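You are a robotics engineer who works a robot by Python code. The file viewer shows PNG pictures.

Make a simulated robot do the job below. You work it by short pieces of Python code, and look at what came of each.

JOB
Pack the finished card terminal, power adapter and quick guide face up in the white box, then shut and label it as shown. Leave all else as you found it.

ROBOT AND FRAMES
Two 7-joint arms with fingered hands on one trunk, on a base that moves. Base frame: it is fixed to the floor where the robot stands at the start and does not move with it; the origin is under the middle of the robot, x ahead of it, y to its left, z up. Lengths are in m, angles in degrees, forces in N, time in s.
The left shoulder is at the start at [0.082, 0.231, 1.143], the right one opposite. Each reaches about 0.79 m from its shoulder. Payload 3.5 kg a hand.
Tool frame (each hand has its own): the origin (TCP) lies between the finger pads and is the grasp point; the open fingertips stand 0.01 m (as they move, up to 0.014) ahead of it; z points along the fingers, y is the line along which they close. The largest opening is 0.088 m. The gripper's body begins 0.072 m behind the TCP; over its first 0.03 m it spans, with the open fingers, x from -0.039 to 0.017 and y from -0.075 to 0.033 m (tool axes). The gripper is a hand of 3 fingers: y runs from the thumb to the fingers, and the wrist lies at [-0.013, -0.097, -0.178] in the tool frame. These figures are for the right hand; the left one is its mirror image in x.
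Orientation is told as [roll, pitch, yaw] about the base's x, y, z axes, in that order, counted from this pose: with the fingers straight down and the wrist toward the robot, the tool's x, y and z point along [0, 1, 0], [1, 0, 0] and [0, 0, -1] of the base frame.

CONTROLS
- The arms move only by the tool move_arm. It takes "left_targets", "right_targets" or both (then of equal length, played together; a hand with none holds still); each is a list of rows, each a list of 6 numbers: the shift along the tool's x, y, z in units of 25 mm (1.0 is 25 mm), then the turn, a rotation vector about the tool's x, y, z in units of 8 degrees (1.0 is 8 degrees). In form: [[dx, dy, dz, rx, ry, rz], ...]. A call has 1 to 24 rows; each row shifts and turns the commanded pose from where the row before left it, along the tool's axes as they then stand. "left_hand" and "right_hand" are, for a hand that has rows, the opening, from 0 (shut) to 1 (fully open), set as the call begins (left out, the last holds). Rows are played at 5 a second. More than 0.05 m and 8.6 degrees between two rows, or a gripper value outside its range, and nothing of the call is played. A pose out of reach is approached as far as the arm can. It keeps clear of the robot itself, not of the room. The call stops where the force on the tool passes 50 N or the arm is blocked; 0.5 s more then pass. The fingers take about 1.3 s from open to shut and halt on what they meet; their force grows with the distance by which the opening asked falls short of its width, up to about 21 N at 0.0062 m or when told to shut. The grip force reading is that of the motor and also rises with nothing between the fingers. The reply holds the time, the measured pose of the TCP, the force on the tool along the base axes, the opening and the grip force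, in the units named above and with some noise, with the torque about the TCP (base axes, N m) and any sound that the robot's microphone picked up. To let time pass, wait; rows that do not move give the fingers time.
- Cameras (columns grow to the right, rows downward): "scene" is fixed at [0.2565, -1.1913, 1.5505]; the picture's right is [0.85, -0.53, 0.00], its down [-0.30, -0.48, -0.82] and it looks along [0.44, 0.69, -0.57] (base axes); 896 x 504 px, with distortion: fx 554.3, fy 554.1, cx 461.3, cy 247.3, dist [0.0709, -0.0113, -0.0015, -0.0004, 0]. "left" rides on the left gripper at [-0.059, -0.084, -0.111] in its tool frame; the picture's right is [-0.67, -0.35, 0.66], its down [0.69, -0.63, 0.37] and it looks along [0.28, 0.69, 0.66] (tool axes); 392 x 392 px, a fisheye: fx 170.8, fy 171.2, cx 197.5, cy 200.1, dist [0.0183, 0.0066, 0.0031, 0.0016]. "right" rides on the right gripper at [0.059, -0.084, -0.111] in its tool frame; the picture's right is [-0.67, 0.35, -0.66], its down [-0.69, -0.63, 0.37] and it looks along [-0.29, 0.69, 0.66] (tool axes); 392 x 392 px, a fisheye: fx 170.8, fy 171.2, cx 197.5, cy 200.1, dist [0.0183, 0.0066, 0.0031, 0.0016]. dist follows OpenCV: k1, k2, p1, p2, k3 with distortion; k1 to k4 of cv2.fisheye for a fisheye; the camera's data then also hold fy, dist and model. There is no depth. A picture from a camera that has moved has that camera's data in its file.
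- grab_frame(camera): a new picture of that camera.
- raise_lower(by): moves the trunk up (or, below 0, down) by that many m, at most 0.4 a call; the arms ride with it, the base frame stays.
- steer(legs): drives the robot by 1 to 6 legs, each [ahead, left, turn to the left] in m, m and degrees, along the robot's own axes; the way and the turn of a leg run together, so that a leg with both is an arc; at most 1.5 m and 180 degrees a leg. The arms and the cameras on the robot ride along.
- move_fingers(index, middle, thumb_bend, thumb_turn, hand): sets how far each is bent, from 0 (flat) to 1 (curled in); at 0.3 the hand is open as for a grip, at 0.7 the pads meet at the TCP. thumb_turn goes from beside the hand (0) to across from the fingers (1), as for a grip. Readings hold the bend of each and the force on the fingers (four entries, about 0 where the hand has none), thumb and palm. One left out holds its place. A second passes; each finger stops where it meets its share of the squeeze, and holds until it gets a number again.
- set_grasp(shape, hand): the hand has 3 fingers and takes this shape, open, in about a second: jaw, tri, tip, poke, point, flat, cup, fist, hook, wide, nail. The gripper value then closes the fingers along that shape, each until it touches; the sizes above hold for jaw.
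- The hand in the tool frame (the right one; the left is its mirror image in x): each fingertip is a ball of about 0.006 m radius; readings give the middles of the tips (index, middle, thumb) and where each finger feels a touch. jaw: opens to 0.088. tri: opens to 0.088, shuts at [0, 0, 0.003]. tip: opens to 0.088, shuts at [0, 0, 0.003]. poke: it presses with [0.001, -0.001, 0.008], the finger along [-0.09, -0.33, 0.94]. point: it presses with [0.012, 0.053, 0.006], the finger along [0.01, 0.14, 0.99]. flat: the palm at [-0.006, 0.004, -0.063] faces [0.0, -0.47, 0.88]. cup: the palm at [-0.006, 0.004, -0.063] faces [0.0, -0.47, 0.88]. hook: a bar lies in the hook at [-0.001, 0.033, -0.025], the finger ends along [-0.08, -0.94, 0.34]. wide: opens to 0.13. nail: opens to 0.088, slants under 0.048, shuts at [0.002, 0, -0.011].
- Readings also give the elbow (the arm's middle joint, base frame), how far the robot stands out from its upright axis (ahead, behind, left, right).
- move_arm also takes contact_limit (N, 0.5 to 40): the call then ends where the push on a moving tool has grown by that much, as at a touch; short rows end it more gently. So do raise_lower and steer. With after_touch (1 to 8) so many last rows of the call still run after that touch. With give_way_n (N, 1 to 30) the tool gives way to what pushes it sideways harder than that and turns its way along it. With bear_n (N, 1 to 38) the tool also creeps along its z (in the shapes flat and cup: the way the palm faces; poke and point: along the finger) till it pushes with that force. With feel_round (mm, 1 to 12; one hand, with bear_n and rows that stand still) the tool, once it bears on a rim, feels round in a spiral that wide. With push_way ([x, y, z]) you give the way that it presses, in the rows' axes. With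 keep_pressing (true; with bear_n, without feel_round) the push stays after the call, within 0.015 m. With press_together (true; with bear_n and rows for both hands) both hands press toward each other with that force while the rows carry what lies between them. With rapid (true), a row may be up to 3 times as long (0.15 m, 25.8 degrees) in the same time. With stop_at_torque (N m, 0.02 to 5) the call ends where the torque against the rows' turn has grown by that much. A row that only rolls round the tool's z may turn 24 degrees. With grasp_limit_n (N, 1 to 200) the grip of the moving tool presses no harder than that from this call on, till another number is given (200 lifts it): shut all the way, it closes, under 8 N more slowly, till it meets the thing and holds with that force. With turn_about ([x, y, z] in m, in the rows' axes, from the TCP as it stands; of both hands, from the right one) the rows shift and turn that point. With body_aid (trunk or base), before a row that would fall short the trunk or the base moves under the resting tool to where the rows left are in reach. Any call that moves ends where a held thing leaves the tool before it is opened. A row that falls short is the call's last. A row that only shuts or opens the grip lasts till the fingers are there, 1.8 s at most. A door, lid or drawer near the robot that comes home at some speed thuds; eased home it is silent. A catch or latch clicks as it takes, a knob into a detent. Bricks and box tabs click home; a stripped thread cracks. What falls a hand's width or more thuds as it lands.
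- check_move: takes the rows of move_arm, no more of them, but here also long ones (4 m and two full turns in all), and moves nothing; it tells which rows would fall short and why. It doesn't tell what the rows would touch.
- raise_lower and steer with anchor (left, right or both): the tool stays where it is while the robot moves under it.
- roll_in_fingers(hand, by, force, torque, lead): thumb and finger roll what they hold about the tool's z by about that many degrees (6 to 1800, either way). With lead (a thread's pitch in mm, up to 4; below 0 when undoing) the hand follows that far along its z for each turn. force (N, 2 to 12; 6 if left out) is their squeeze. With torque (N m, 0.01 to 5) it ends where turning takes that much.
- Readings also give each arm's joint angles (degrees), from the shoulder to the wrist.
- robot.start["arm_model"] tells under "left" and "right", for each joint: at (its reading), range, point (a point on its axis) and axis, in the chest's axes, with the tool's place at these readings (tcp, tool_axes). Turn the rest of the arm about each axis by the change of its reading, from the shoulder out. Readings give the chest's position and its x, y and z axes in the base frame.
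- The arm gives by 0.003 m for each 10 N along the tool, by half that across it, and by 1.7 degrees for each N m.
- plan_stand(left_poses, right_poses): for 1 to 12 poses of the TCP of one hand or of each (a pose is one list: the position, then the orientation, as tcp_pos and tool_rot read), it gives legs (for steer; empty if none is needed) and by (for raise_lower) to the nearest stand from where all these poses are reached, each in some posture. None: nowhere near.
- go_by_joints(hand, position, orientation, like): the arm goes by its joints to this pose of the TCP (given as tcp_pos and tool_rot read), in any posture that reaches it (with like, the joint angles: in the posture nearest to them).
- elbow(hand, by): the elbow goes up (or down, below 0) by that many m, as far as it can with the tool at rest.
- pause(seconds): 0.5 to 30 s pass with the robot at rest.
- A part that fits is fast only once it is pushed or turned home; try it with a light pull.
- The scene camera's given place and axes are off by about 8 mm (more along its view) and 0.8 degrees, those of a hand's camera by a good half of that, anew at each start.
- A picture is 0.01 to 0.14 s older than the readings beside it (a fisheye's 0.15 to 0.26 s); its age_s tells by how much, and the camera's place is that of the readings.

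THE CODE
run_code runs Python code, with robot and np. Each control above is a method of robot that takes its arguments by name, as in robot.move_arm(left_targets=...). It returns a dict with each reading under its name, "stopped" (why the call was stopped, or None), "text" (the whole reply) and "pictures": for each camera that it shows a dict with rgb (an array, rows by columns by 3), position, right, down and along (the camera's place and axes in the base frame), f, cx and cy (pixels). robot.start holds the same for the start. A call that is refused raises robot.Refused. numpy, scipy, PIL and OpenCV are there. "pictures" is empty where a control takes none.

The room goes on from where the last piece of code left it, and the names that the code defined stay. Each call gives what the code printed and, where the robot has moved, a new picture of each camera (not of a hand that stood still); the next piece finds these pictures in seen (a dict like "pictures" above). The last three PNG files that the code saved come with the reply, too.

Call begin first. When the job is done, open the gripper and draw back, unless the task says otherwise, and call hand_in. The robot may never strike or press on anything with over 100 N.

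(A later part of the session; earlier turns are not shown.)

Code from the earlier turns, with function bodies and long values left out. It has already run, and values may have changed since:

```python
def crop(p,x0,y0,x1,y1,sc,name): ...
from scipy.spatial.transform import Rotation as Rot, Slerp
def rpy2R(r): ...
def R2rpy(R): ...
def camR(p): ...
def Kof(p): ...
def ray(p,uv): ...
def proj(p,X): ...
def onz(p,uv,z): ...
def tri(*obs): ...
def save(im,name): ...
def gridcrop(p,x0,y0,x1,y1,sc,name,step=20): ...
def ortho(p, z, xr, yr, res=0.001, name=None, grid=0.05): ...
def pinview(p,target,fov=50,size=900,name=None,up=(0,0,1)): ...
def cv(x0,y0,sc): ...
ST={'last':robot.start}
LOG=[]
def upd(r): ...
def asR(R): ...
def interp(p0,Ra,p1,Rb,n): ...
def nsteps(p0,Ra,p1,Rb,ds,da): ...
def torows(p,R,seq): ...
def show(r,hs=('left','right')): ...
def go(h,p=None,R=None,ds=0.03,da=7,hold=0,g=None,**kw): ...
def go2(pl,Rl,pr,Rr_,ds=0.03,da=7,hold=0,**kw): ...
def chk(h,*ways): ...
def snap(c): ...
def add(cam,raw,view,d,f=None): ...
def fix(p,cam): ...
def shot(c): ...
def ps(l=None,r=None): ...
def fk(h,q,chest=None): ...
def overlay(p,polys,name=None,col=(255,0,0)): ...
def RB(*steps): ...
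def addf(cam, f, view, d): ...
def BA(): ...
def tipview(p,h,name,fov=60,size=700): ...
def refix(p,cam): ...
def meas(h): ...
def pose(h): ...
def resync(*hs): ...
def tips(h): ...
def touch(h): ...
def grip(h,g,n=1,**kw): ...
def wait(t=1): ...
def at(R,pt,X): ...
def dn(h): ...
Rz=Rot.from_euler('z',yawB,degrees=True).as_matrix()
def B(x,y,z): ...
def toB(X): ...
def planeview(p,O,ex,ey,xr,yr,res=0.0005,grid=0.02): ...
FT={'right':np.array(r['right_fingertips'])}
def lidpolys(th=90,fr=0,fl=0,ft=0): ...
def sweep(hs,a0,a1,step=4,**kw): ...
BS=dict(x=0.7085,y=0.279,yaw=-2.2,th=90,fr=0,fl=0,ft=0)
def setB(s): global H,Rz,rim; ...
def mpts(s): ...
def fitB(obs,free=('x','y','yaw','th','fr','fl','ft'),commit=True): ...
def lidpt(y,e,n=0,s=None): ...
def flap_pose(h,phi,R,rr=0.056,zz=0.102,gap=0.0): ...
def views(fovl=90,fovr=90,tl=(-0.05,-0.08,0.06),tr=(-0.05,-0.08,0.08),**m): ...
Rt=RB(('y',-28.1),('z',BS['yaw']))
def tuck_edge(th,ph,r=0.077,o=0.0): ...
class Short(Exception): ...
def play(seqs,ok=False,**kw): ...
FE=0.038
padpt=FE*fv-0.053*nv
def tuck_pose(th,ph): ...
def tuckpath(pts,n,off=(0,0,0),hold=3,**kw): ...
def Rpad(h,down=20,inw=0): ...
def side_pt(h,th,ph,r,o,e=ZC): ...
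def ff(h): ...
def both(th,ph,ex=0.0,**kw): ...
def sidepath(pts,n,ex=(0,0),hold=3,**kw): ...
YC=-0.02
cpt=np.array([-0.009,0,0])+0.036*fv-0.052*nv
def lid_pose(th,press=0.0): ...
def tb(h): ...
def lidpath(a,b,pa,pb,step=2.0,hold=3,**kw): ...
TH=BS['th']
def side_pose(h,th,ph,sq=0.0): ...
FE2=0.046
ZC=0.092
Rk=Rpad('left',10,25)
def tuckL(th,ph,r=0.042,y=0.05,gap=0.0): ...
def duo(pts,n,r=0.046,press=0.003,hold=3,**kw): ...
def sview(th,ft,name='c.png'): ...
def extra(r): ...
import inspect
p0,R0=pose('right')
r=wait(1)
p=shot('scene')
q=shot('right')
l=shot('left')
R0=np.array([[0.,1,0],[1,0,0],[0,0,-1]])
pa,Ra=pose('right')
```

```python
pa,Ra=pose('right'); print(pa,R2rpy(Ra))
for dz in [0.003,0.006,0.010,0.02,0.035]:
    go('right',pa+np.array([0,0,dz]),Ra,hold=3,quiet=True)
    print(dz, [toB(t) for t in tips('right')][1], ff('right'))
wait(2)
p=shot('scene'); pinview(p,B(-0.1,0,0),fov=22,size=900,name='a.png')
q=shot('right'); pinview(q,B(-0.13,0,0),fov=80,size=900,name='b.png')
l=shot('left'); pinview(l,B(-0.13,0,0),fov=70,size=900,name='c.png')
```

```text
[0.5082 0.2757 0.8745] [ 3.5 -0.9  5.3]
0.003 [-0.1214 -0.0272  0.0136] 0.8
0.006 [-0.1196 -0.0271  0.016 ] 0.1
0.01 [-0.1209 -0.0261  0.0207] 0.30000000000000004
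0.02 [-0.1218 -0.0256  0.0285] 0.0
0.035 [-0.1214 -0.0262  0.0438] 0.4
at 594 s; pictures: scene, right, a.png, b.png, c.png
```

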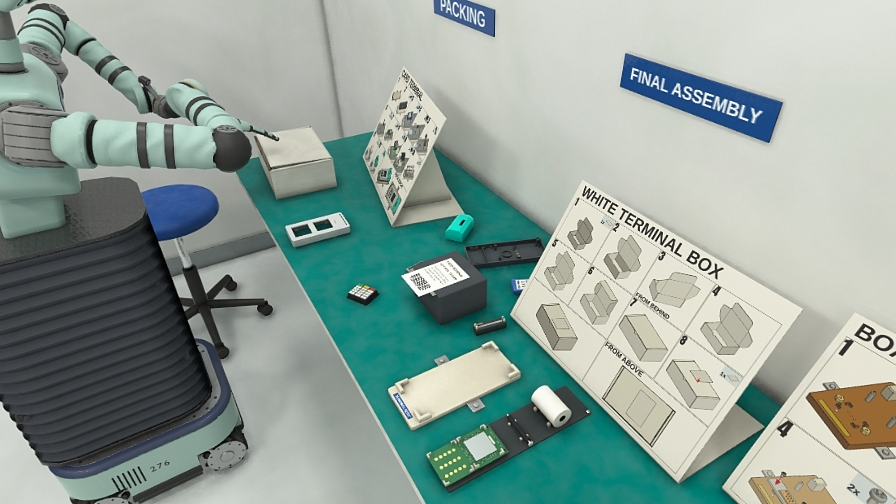

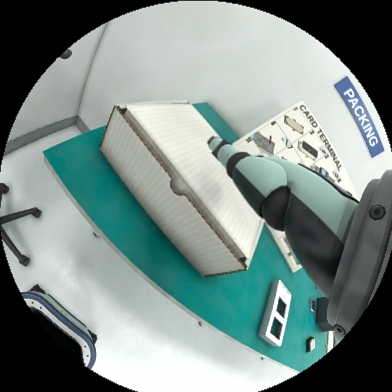

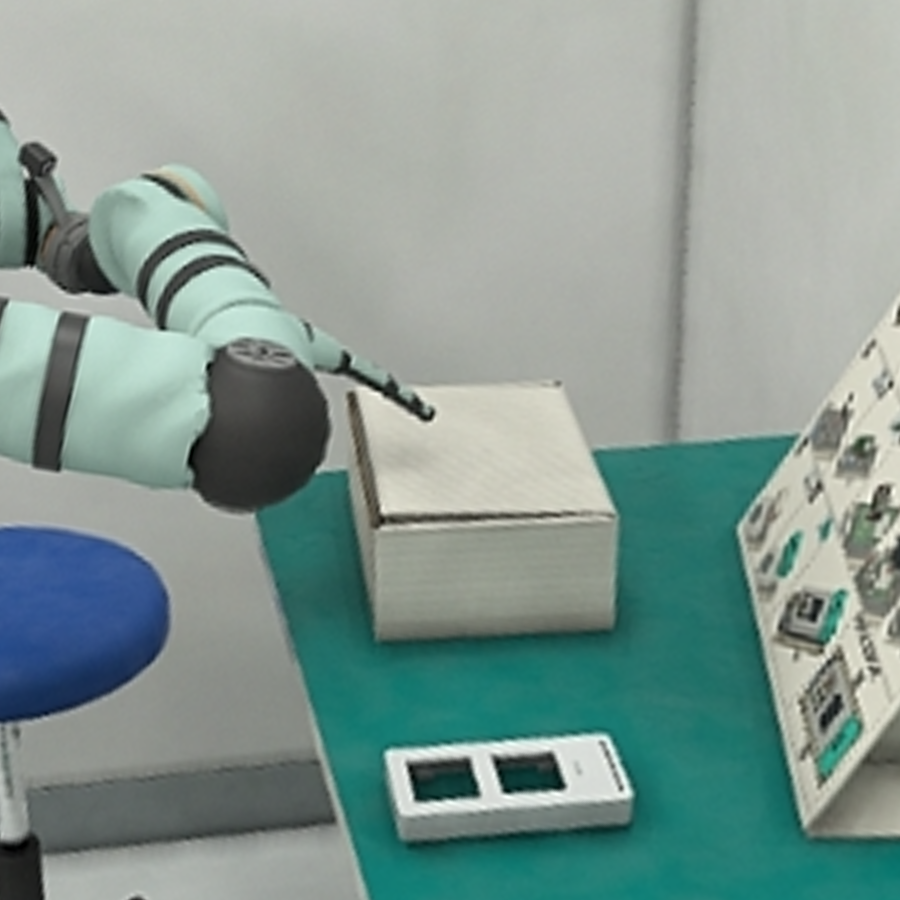

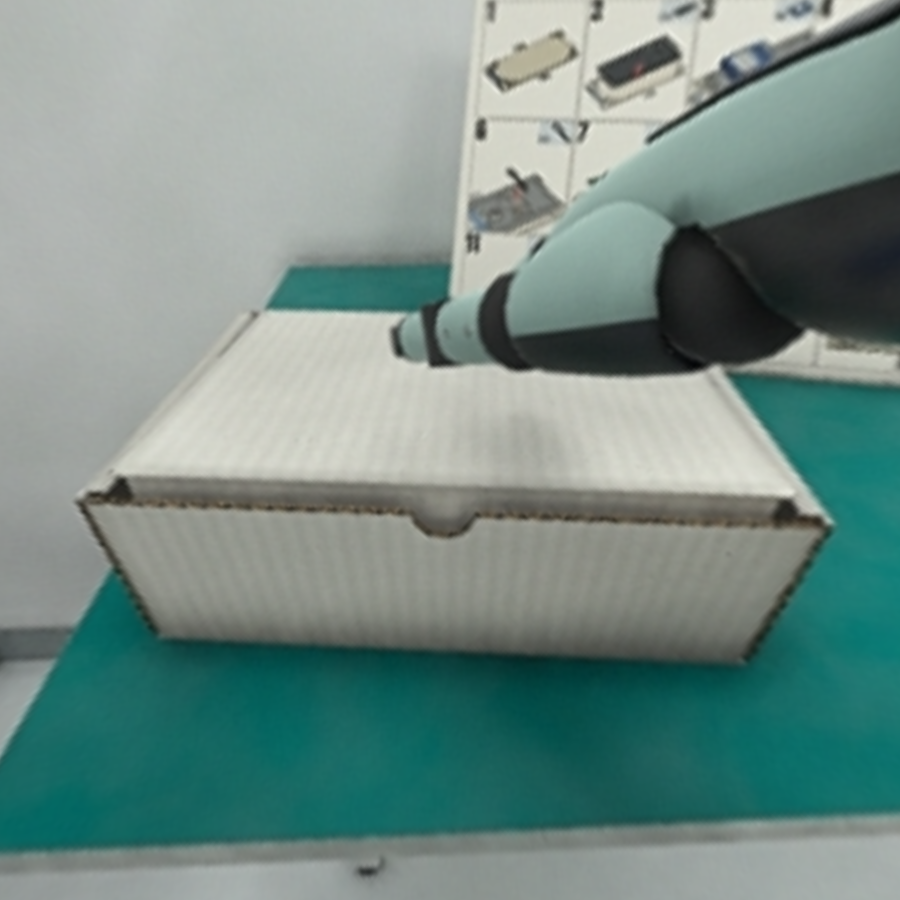

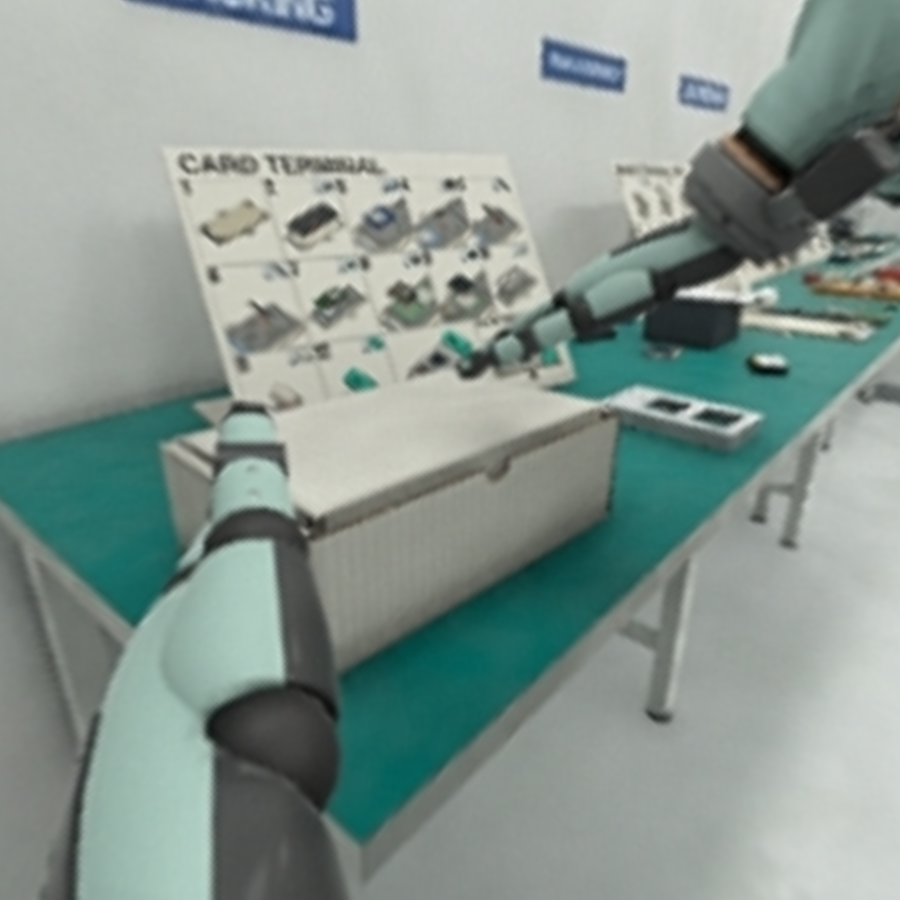

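```python
Ra=pose('right')[1]
def mtip(h='right'): return toB(tips(h)[1])
def totip(Xb,Rr=None,h='right',**kw):
    Rr=pose(h)[1] if Rr is None else Rr
    return go(h,B(*Xb)-Rr@FT[h][1],Rr,**kw)
totip((-0.135,0.0,0.03),hold=2,quiet=True)
def mf(t=1.0,h='right'):
    r=robot.pause(seconds=t); upd(r)
    if 'sound' in r['text'].lower(): print([x for x in r['text'].split('\n') if 'sound' in x.lower()])
    return np.array(r[h+'_mean force'])
f0=mf(2); print('f0',f0,mtip())
log=[]
for z in [0.018,0.015,0.013,0.011,0.009,0.007,0.005,0.003,0.001,-0.002]:
    totip((-0.135,0.0,z),quiet=True)
    f_=mf(1.0)-f0; log.append((z,mtip()[2],f_[2])); print(z, mtip(), f_)
```

```text
f0 [ 0.04 -0.06  0.04] [-0.1334 -0.0003  0.03  ]
0.018 [-0.1329  0.      0.0186] [ 0.17  0.09 -0.05]
0.015 [-0.1341 -0.001   0.0174] [ 0.1  -0.04 -0.07]
0.013 [-0.133   0.0018  0.0122] [-0.1  -0.43  0.52]
0.011 [-0.1349  0.002   0.0109] [-0.21 -0.03  0.68]
0.009 [-0.133   0.0006  0.0088] [-0.04  0.47  0.6 ]
0.007 [-0.1335 -0.      0.0063] [0.29 0.21 0.85]
0.005 [-0.135  -0.0002  0.0041] [-0.13 -0.03  2.05]
0.003 [-0.1334  0.0006  0.0032] [-0.09  0.26  1.01]
0.001 [-0.1324  0.0011  0.004 ] [-1.66  0.22  4.99]
-0.002 [-0.1339  0.0009  0.0034] [-1.79 -0.41  6.95]
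at 613 s; pictures: scene, right
```

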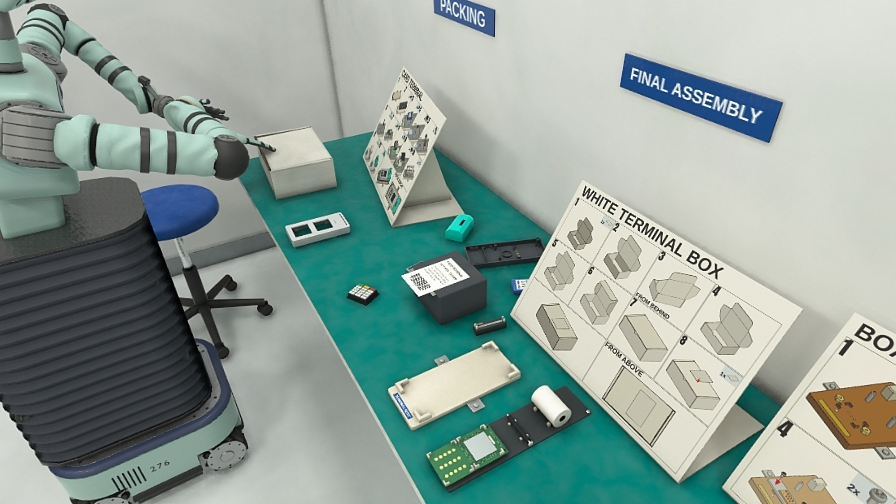

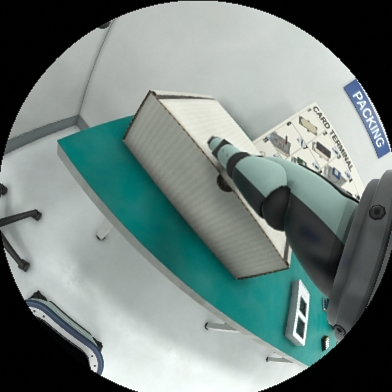

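```python
print(mf(30)-f0)
for z in [0.003,0.005,0.007,0.009,0.011,0.013,0.015,0.018,0.03]:
    totip((-0.135,0.0,z),quiet=True)
    f_=mf(1.0)-f0; print(z, mtip(), f_)
p=shot('scene'); pinview(p,B(-0.1,0,0),fov=22,size=900,name='a.png')
q=shot('right'); pinview(q,B(-0.13,0,0),fov=80,size=900,name='b.png')
```

```text
[-0.59 -0.34  8.92]
0.003 [-0.134   0.0008  0.0043] [0.71 0.03 5.8 ]
0.005 [-0.1355  0.0013  0.004 ] [ 0.54 -0.14  5.36]
0.007 [-0.1363  0.0005  0.0033] [0.23 0.42 1.2 ]
0.009 [-0.1337  0.0001  0.0072] [-0.24  0.07  0.84]
0.011 [-0.1343 -0.0007  0.0102] [-0.05  0.06  0.55]
0.013 [-0.1336  0.0009  0.0135] [0.05 0.11 0.21]
0.015 [-0.1345 -0.0005  0.0118] [-0.27  0.22  0.54]
0.018 [-0.1338 -0.0003  0.0169] [-0.22 -0.05 -0.01]
0.03 [-0.1335  0.0005  0.0301] [ 0.07 -0.12 -0.26]
at 658 s; pictures: scene, right, a.png, b.png
```

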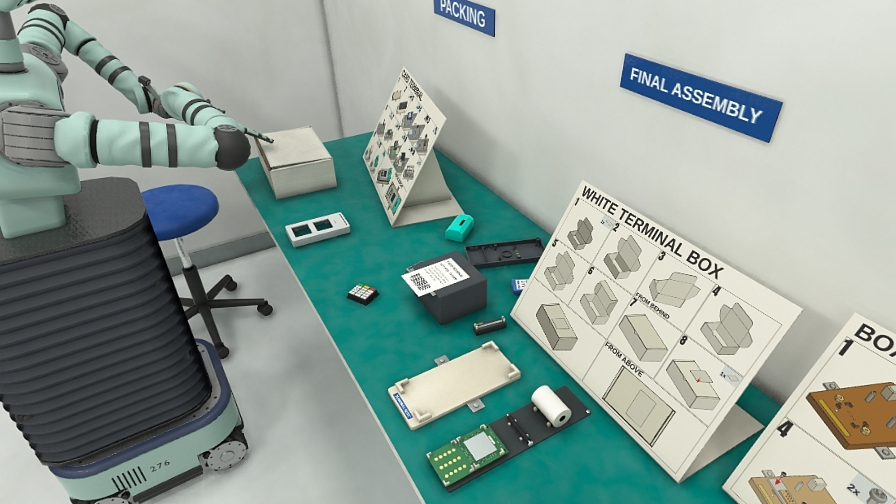

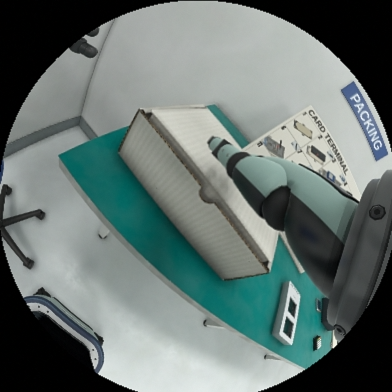

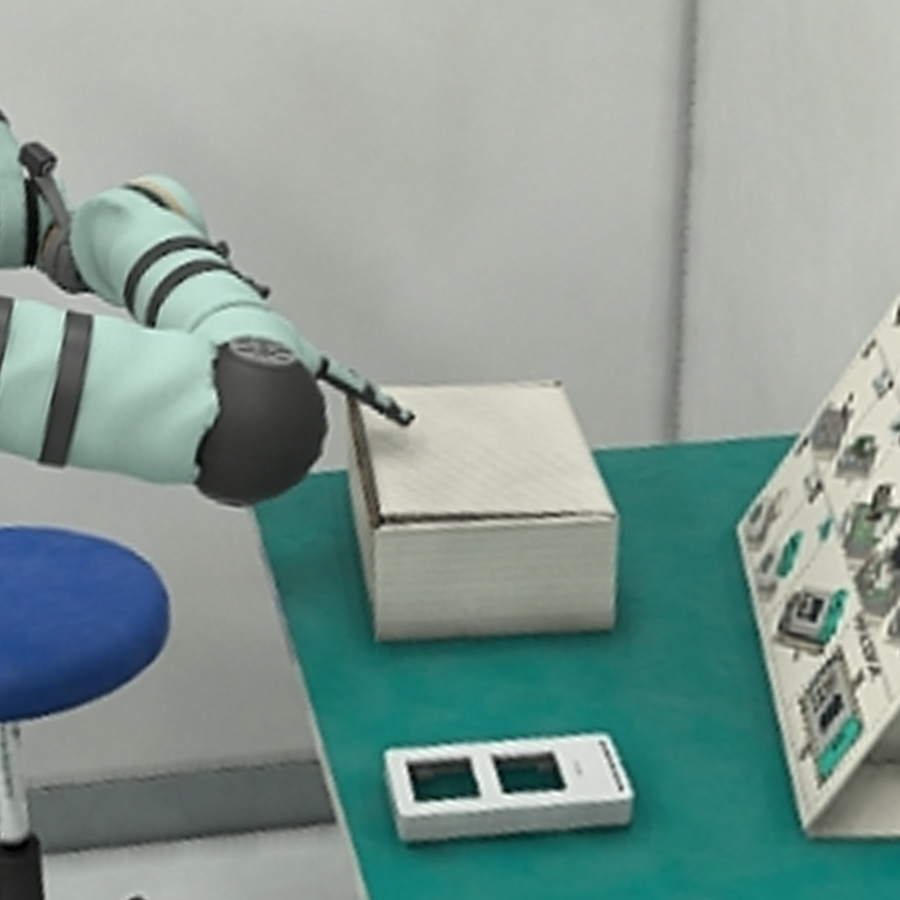

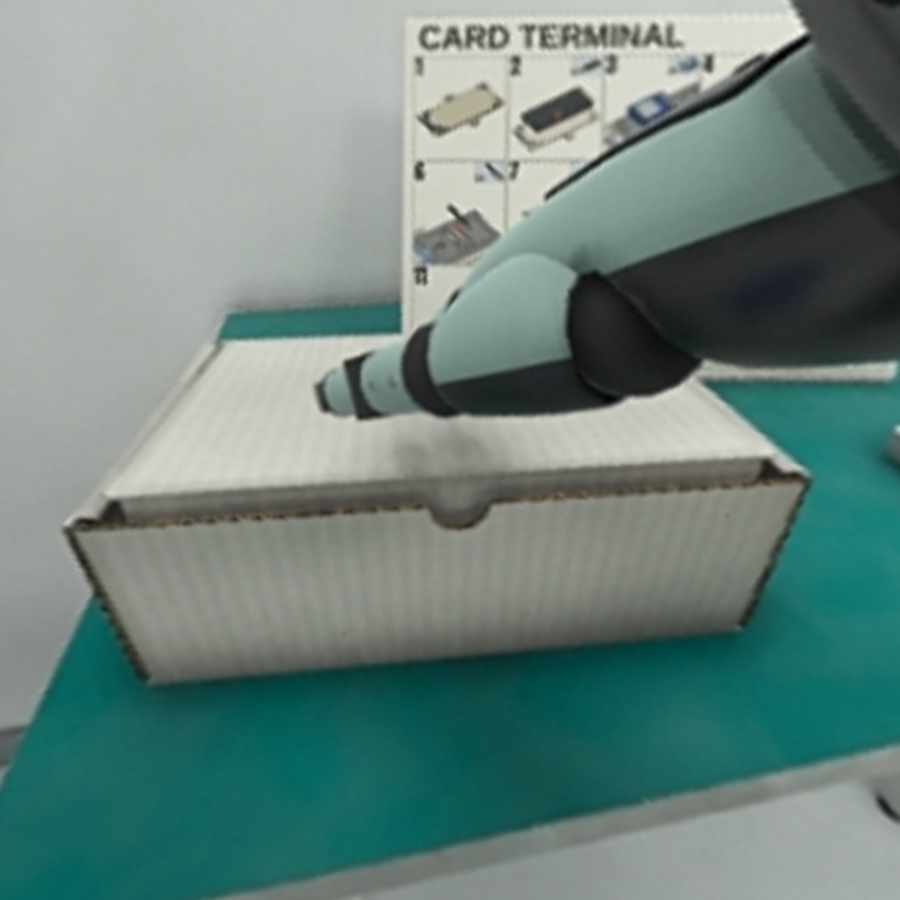

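```python
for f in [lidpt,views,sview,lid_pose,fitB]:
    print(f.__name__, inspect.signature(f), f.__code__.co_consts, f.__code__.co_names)
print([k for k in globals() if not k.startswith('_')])
mf(20)
p=shot('scene'); pinview(p,B(-0.1,0,0),fov=14,size=900,name='a.png')
pinview(p,np.array([0.85,-0.75,0.93]),fov=42,size=1300,name='b.png')
```

```text
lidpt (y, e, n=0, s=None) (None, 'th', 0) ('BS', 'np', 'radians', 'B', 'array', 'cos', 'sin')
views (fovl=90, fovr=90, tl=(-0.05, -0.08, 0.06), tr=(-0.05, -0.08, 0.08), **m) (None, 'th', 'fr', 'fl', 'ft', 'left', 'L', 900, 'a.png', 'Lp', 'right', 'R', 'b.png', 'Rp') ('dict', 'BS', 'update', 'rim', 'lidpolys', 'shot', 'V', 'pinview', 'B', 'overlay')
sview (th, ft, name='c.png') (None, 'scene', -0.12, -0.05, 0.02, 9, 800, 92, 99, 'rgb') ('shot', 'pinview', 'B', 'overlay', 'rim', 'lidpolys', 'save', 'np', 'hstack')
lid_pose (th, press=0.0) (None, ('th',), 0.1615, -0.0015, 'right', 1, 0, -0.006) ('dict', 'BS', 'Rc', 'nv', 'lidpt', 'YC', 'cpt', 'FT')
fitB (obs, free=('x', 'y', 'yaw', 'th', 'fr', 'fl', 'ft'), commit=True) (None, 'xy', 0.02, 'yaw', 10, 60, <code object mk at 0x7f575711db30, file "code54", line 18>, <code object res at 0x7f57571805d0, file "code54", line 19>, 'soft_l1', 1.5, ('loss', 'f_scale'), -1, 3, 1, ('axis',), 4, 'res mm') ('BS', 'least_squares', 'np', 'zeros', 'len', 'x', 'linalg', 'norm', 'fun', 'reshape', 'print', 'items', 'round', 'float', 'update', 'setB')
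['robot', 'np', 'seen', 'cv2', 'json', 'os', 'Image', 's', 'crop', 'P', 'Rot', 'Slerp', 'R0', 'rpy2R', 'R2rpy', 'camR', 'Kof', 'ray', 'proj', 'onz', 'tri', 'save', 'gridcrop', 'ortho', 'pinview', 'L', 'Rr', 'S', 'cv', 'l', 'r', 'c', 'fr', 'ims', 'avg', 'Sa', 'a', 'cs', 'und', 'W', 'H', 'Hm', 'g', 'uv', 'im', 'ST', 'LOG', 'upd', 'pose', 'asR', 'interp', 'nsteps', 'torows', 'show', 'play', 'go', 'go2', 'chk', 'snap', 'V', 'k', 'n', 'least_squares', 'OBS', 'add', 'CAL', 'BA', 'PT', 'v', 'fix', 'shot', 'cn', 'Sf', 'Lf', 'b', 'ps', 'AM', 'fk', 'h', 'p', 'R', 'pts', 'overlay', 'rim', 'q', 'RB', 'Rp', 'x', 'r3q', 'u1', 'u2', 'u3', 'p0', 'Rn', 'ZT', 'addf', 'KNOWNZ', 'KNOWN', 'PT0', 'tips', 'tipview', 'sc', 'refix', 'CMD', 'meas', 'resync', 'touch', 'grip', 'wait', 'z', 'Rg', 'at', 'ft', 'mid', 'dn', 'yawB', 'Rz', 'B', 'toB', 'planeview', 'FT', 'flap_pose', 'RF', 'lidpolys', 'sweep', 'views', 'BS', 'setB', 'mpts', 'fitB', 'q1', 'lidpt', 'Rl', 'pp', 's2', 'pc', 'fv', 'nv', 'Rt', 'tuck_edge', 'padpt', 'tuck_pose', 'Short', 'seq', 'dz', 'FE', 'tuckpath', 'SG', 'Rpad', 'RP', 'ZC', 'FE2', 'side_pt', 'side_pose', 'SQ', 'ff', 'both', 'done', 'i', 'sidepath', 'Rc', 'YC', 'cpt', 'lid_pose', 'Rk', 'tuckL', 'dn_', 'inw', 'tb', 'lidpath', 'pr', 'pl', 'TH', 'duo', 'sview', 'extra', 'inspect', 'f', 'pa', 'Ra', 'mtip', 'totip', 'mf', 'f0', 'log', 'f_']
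at 678 s; pictures: scene, a.png, b.png
```

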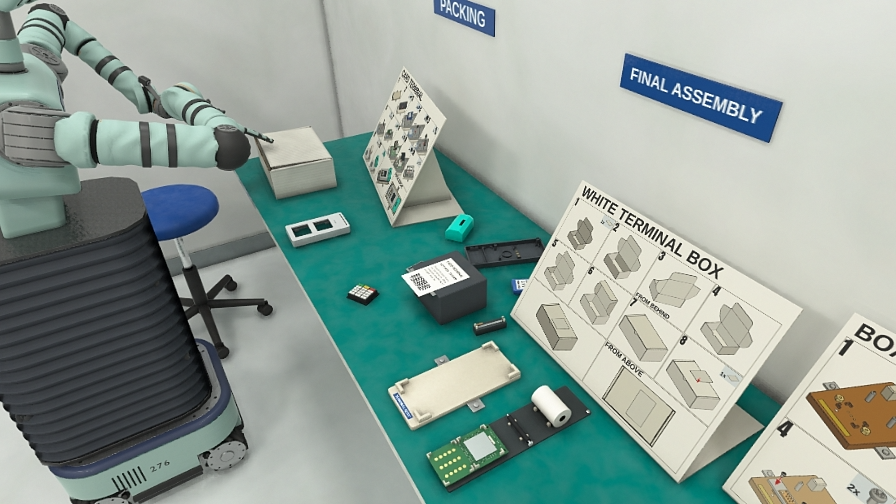

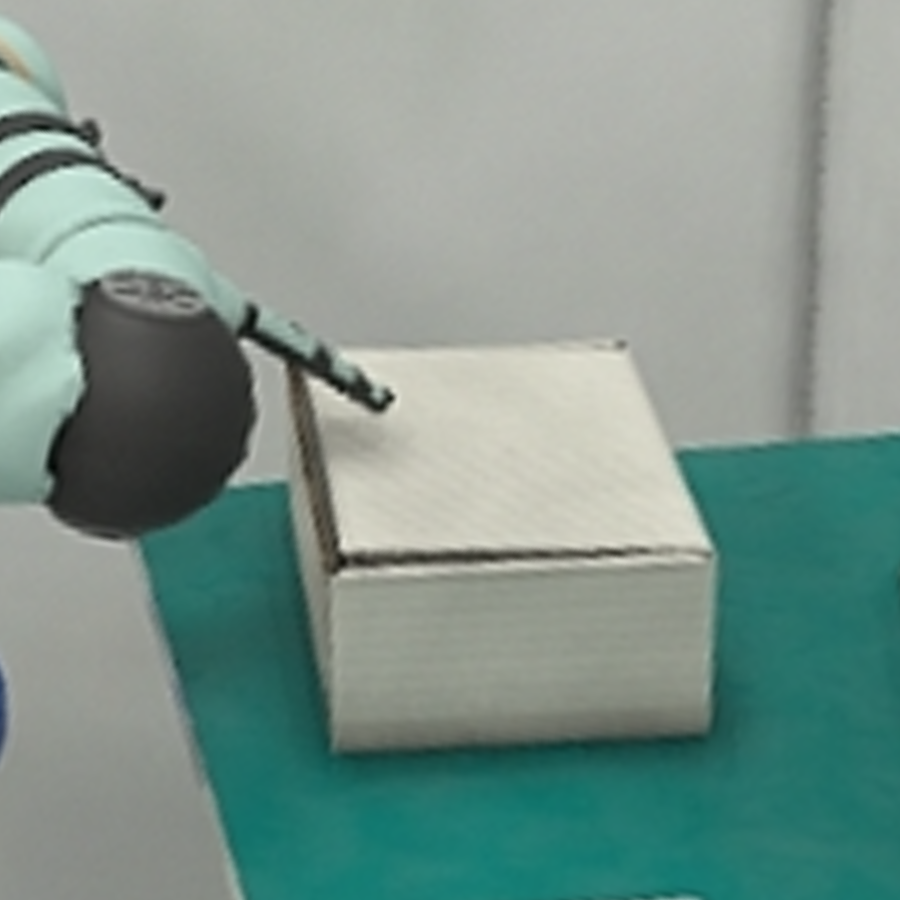

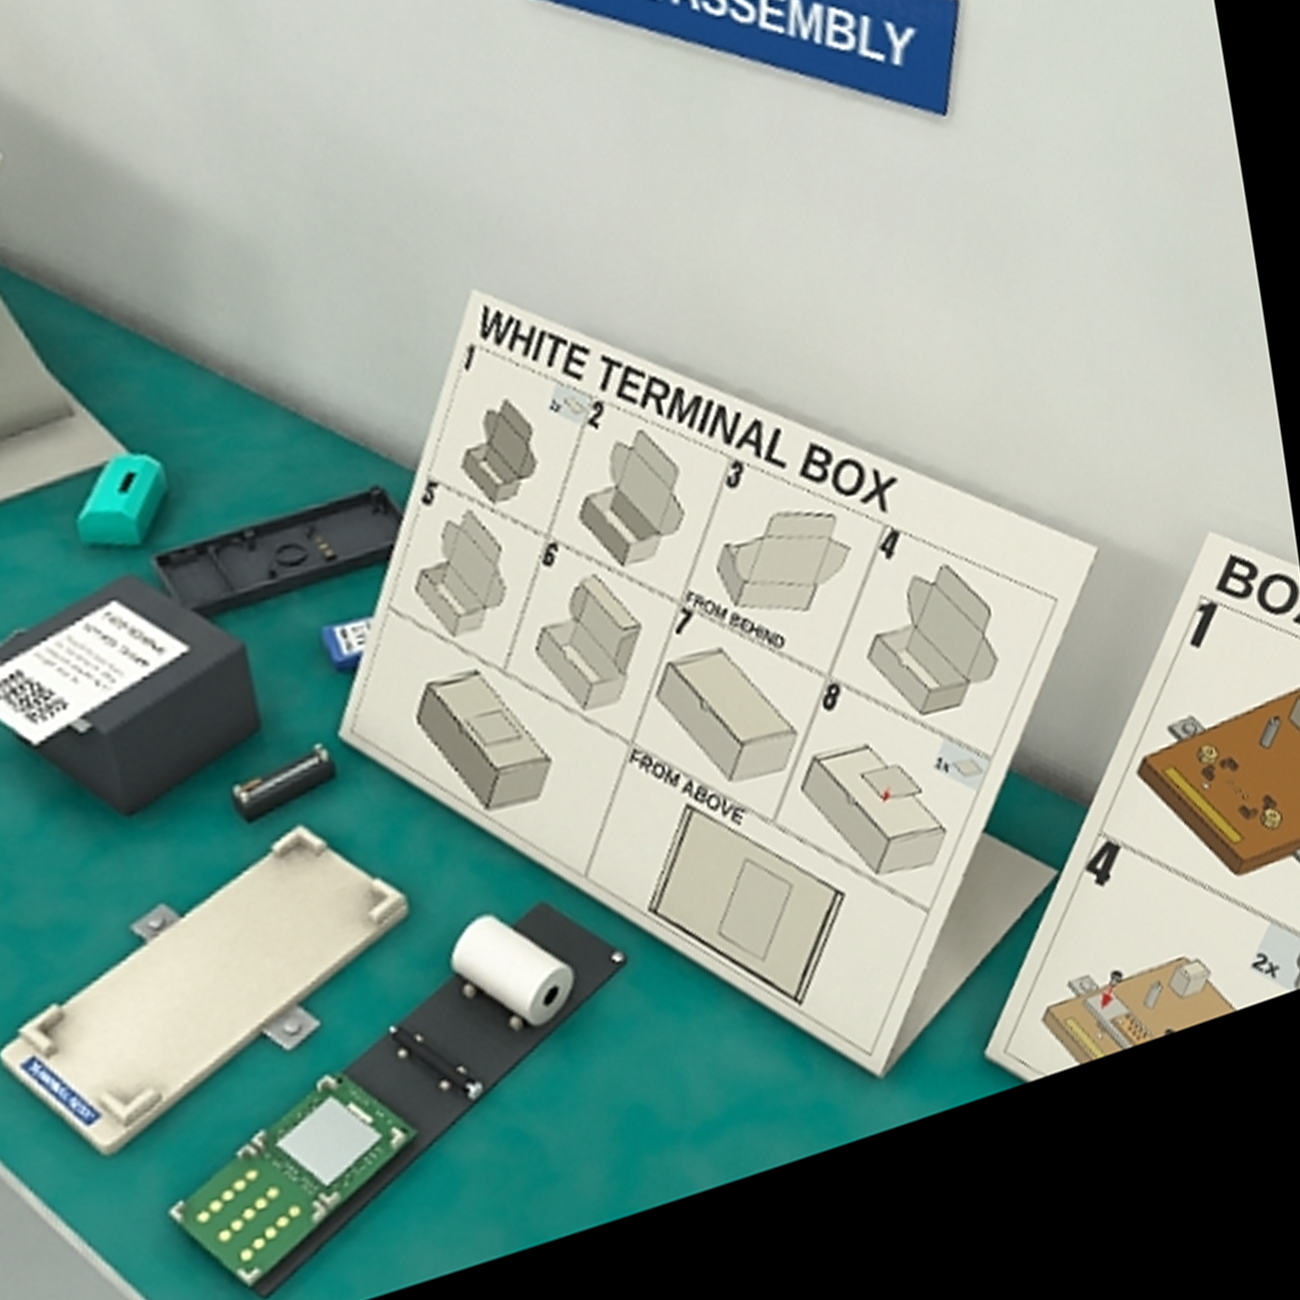

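```python
import dis
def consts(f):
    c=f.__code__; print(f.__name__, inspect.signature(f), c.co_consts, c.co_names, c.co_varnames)
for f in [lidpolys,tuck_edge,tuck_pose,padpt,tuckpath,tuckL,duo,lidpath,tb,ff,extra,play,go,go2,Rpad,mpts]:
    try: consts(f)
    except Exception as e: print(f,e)
print(BS,YC,cpt,FE,FE2,ZC,TH)
print('Rk',Rk,'Rt',Rt)
for poly in lidpolys(0,90,90,90): print(np.array([toB(x) for x in poly]).round(4).tolist())
print(len(LOG), type(LOG[-1]))
```

```text
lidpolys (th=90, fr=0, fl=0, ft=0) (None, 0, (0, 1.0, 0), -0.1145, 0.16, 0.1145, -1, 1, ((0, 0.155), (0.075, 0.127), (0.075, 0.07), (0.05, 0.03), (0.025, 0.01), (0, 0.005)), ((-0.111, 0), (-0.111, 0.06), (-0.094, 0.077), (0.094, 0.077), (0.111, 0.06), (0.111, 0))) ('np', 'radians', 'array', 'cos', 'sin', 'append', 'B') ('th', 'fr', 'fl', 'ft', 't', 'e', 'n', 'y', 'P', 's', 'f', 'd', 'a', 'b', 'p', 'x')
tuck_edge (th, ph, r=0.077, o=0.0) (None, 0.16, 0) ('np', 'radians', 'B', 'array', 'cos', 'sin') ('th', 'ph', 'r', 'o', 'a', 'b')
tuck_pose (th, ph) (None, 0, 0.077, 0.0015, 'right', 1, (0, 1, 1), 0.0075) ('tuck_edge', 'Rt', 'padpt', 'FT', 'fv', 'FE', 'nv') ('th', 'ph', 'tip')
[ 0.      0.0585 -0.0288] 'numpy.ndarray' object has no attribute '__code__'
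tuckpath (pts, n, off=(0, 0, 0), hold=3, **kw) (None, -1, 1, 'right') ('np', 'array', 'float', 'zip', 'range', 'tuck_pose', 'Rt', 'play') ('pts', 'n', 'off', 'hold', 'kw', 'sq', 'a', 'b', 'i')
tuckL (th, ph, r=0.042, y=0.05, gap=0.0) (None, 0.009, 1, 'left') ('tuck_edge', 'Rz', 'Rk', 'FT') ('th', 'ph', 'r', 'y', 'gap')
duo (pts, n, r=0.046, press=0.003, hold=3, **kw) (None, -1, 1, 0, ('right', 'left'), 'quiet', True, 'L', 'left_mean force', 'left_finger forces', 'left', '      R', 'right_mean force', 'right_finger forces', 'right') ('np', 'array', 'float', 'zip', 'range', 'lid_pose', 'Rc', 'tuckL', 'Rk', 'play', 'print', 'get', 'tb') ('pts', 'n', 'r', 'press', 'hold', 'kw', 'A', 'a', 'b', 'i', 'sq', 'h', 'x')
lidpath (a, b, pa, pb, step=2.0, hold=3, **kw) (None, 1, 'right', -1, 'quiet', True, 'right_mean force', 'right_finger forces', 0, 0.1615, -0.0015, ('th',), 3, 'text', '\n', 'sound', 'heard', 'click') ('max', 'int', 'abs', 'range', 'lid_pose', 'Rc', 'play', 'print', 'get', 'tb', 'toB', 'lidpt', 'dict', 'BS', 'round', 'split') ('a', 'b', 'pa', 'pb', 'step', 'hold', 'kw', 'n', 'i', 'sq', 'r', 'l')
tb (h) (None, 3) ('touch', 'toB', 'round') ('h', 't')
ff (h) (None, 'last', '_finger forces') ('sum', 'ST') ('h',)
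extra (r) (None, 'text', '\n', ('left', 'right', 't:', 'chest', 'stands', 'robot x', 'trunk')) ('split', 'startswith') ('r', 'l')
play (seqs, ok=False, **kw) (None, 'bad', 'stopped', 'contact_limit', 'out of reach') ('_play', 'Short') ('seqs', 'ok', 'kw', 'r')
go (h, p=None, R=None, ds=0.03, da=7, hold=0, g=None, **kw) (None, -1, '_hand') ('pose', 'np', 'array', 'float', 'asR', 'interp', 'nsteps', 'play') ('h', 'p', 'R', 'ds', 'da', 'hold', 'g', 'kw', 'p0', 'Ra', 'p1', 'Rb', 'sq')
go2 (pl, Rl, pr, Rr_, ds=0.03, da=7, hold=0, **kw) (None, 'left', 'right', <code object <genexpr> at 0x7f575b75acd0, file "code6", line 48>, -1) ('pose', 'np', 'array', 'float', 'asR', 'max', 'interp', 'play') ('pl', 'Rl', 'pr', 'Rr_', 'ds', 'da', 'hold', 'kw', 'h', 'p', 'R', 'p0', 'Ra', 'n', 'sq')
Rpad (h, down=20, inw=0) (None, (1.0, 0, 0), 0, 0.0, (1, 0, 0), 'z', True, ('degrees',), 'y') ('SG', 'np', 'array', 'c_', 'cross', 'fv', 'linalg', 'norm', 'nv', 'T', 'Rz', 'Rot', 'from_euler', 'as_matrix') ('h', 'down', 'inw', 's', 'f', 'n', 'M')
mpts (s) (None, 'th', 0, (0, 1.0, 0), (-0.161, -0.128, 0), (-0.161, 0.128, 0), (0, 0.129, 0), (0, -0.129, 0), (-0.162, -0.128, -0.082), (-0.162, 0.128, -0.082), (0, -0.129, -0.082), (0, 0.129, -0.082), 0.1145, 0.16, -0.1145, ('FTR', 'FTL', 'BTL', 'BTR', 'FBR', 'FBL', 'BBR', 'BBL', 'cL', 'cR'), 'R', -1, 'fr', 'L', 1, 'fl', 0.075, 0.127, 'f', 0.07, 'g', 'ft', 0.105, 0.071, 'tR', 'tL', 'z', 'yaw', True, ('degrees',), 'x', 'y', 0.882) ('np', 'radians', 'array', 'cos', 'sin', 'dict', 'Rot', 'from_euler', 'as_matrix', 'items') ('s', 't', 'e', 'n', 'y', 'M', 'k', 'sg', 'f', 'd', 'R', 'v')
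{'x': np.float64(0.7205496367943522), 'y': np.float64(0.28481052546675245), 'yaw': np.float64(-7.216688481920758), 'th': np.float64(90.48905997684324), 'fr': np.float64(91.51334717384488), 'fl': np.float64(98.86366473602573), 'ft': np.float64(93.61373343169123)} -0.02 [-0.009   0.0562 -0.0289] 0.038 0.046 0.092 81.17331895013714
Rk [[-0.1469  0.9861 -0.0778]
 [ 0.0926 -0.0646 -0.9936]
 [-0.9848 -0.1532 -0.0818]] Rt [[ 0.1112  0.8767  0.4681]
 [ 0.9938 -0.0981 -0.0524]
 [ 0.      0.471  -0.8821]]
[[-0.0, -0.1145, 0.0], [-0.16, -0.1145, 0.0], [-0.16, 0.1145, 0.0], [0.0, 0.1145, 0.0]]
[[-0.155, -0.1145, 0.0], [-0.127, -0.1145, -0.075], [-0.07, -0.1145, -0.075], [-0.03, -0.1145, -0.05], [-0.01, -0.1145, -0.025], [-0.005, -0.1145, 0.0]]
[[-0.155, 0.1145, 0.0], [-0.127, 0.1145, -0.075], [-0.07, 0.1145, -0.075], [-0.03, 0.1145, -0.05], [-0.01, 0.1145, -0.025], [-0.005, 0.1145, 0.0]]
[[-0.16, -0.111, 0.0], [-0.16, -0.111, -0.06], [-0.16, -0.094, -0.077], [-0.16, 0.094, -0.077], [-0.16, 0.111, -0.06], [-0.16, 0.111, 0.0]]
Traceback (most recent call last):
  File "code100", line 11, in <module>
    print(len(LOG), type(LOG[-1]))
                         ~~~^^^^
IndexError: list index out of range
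at 678 s; pictures: none, as the robot has not moved
```

```python
totip((-0.17,-0.02,0.09),quiet=True)
upd(robot.set_grasp(shape='jaw',hand='right')); wait(1)
print(ST['last']['right_fingertips'])
print(RB(('y',-25),('z',0)))
TT=np.array(ST['last']['right_fingertips'])[2]
Rth=Rot.from_euler('z',BS['yaw']+12,degrees=True).as_matrix()@Rot.from_euler('y',-25,degrees=True).as_matrix()@R0
print(Rth,R2rpy(Rth))
def thpose(Xb): return B(*Xb)-Rth@TT
print(chk('right',(thpose((-0.19,0,0.05)),Rth),(thpose((-0.167,0,-0.002)),Rth),(thpose((-0.125,0,0.10)),Rth)))
```

```text
[[0.0051, 0.05, 0.0018], [-0.0096, 0.0497, 0.0033], [-0.0002, -0.0503, 0.0007]]
[[ 0.      0.9063  0.4226]
 [ 1.      0.      0.    ]
 [ 0.      0.4226 -0.9063]]
[[-0.0834  0.9032  0.4211]
 [ 0.9965  0.0756  0.0352]
 [ 0.      0.4226 -0.9063]] [  0.     -25.       4.7833]
every row is in reach
right fingertips at the last pose, as now bent (base frame): [[0.687, 0.314, 1.023], [0.689, 0.3, 1.022], [0.597, 0.302, 0.982]]
{'stopped': None, 'text': 'every row is in reach\nright fingertips at the last pose, as now bent (base frame): [[0.687, 0.314, 1.023], [0.689, 0.3, 1.022], [0.597, 0.302, 0.982]]', 'every row is in reach': '', 'right fingertips at the last pose, as now bent (base frame)': [[0.687, 0.314, 1.023], [0.689, 0.3, 1.022], [0.597, 0.302, 0.982]], 'pictures': {}}
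at 681 s; pictures: scene, right
```

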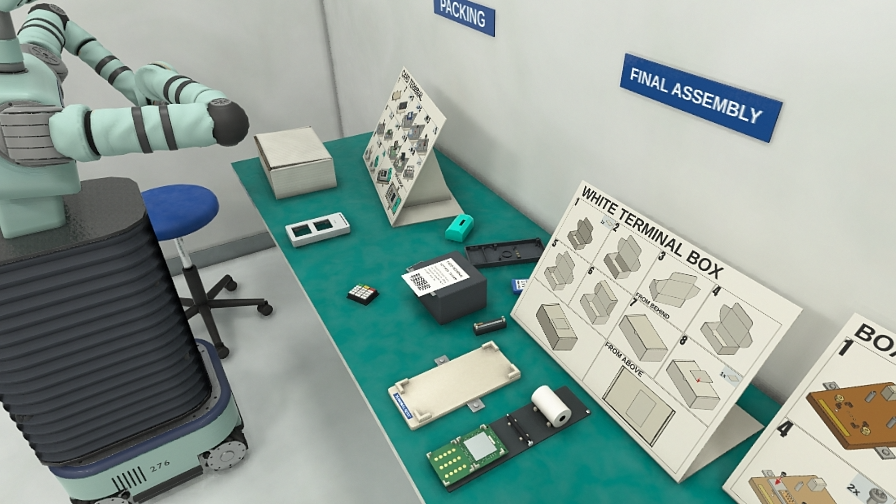

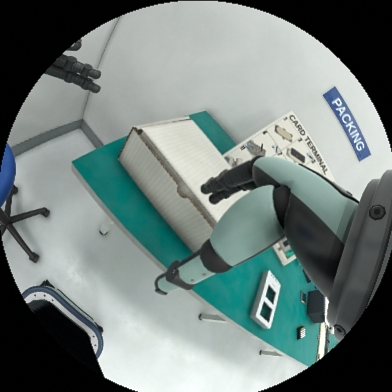

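```python
print([toB(t) for t in tips('right')])
go('right',thpose((-0.21,0,0.06)),Rth,quiet=True)
go('right',thpose((-0.187,0,0.001)),Rth,hold=3,quiet=True)
print([toB(t) for t in tips('right')])
q=shot('right'); pinview(q,B(-0.16,0,0),fov=60,size=900,name='b.png')
l=shot('left'); pinview(l,B(-0.16,0,0),fov=50,size=900,name='c.png')
print([toB(x) for x in [B(-0.16,0,0)]])
```

```text
[array([-0.2104, -0.0138,  0.072 ]), array([-0.2076, -0.0281,  0.0696]), array([-0.3072, -0.0406,  0.0714])]
[array([-0.0985,  0.024 ,  0.0422]), array([-0.0952,  0.0097,  0.0407]), array([-0.1869,  0.0003,  0.0008])]
[array([-0.16,  0.  ,  0.  ])]
at 683 s; pictures: scene, right, b.png, c.png
```

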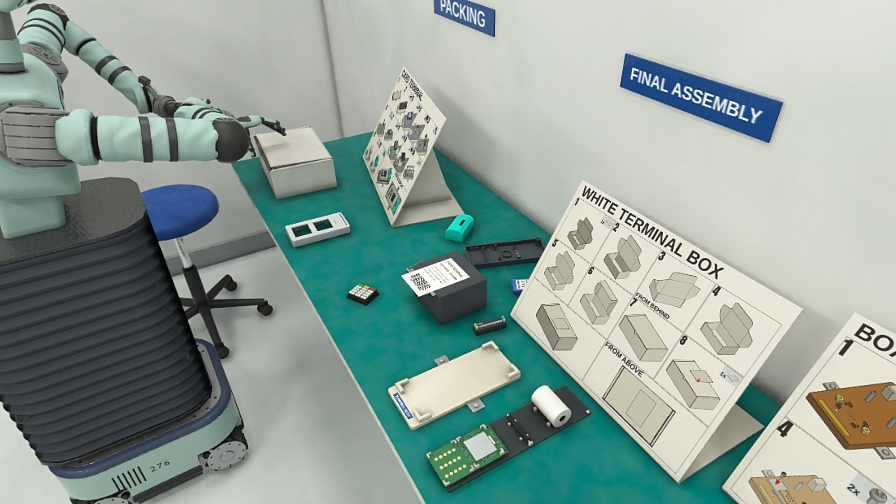

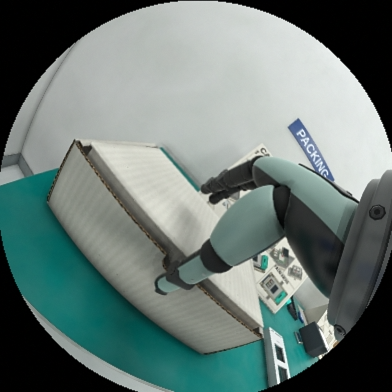

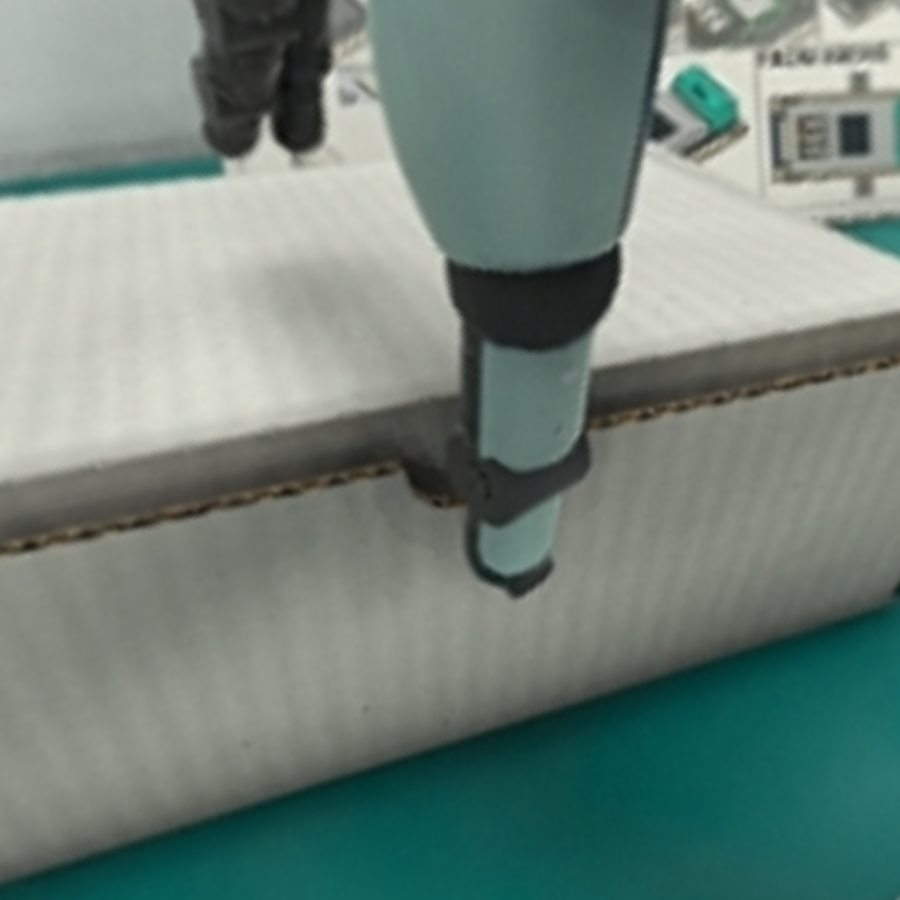

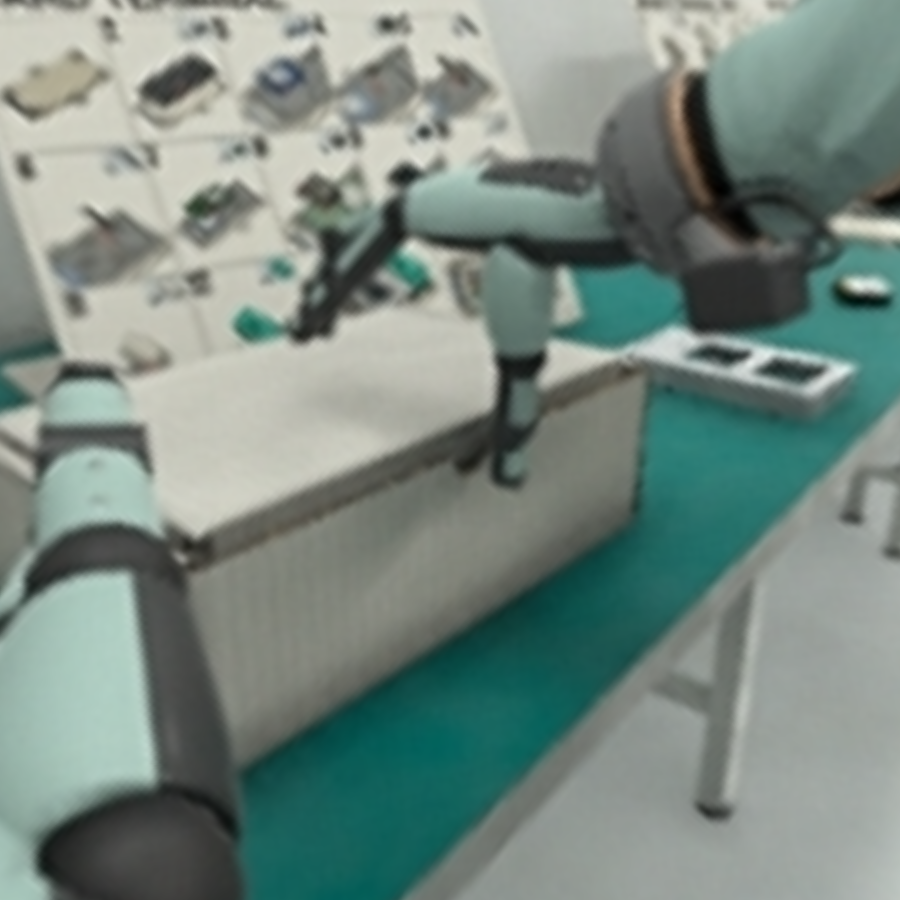

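```python
f0=mf(1.5)
for x in [-0.174,-0.171,-0.169,-0.168,-0.167,-0.166,-0.165,-0.164,-0.163]:
    go('right',thpose((x,0,0.002)),Rth,quiet=True)
    f_=Rz.T@(mf(0.8)-f0); print(x, toB(tips('right')[2]), f_, tb('right'))
    if f_[0]<-1.0: break
q=shot('right'); pinview(q,B(-0.16,0,0),fov=60,size=900,name='b.png')
```

```text
-0.174 [-0.1736  0.0018  0.0015] [ 0.1236 -0.4984  0.08  ] []
-0.171 [-0.1714  0.0002  0.0019] [ 0.0878 -0.6138  0.2   ] []
-0.169 [-0.1695 -0.0008  0.003 ] [ 0.0317 -0.4093  0.01  ] []
-0.168 [-0.1688  0.0003  0.0021] [ 0.5062 -0.0972  0.11  ] []
-0.167 [-0.167  -0.0006  0.0017] [-0.2838 -0.1468  0.    ] [None, None, array([-0.161,  0.   ,  0.001])]
-0.166 [-0.1636  0.0008  0.0026] [-1.9276 -0.6977  0.37  ] [None, None, array([-0.161, -0.   ,  0.002])]
at 693 s; pictures: scene, right, b.png
```

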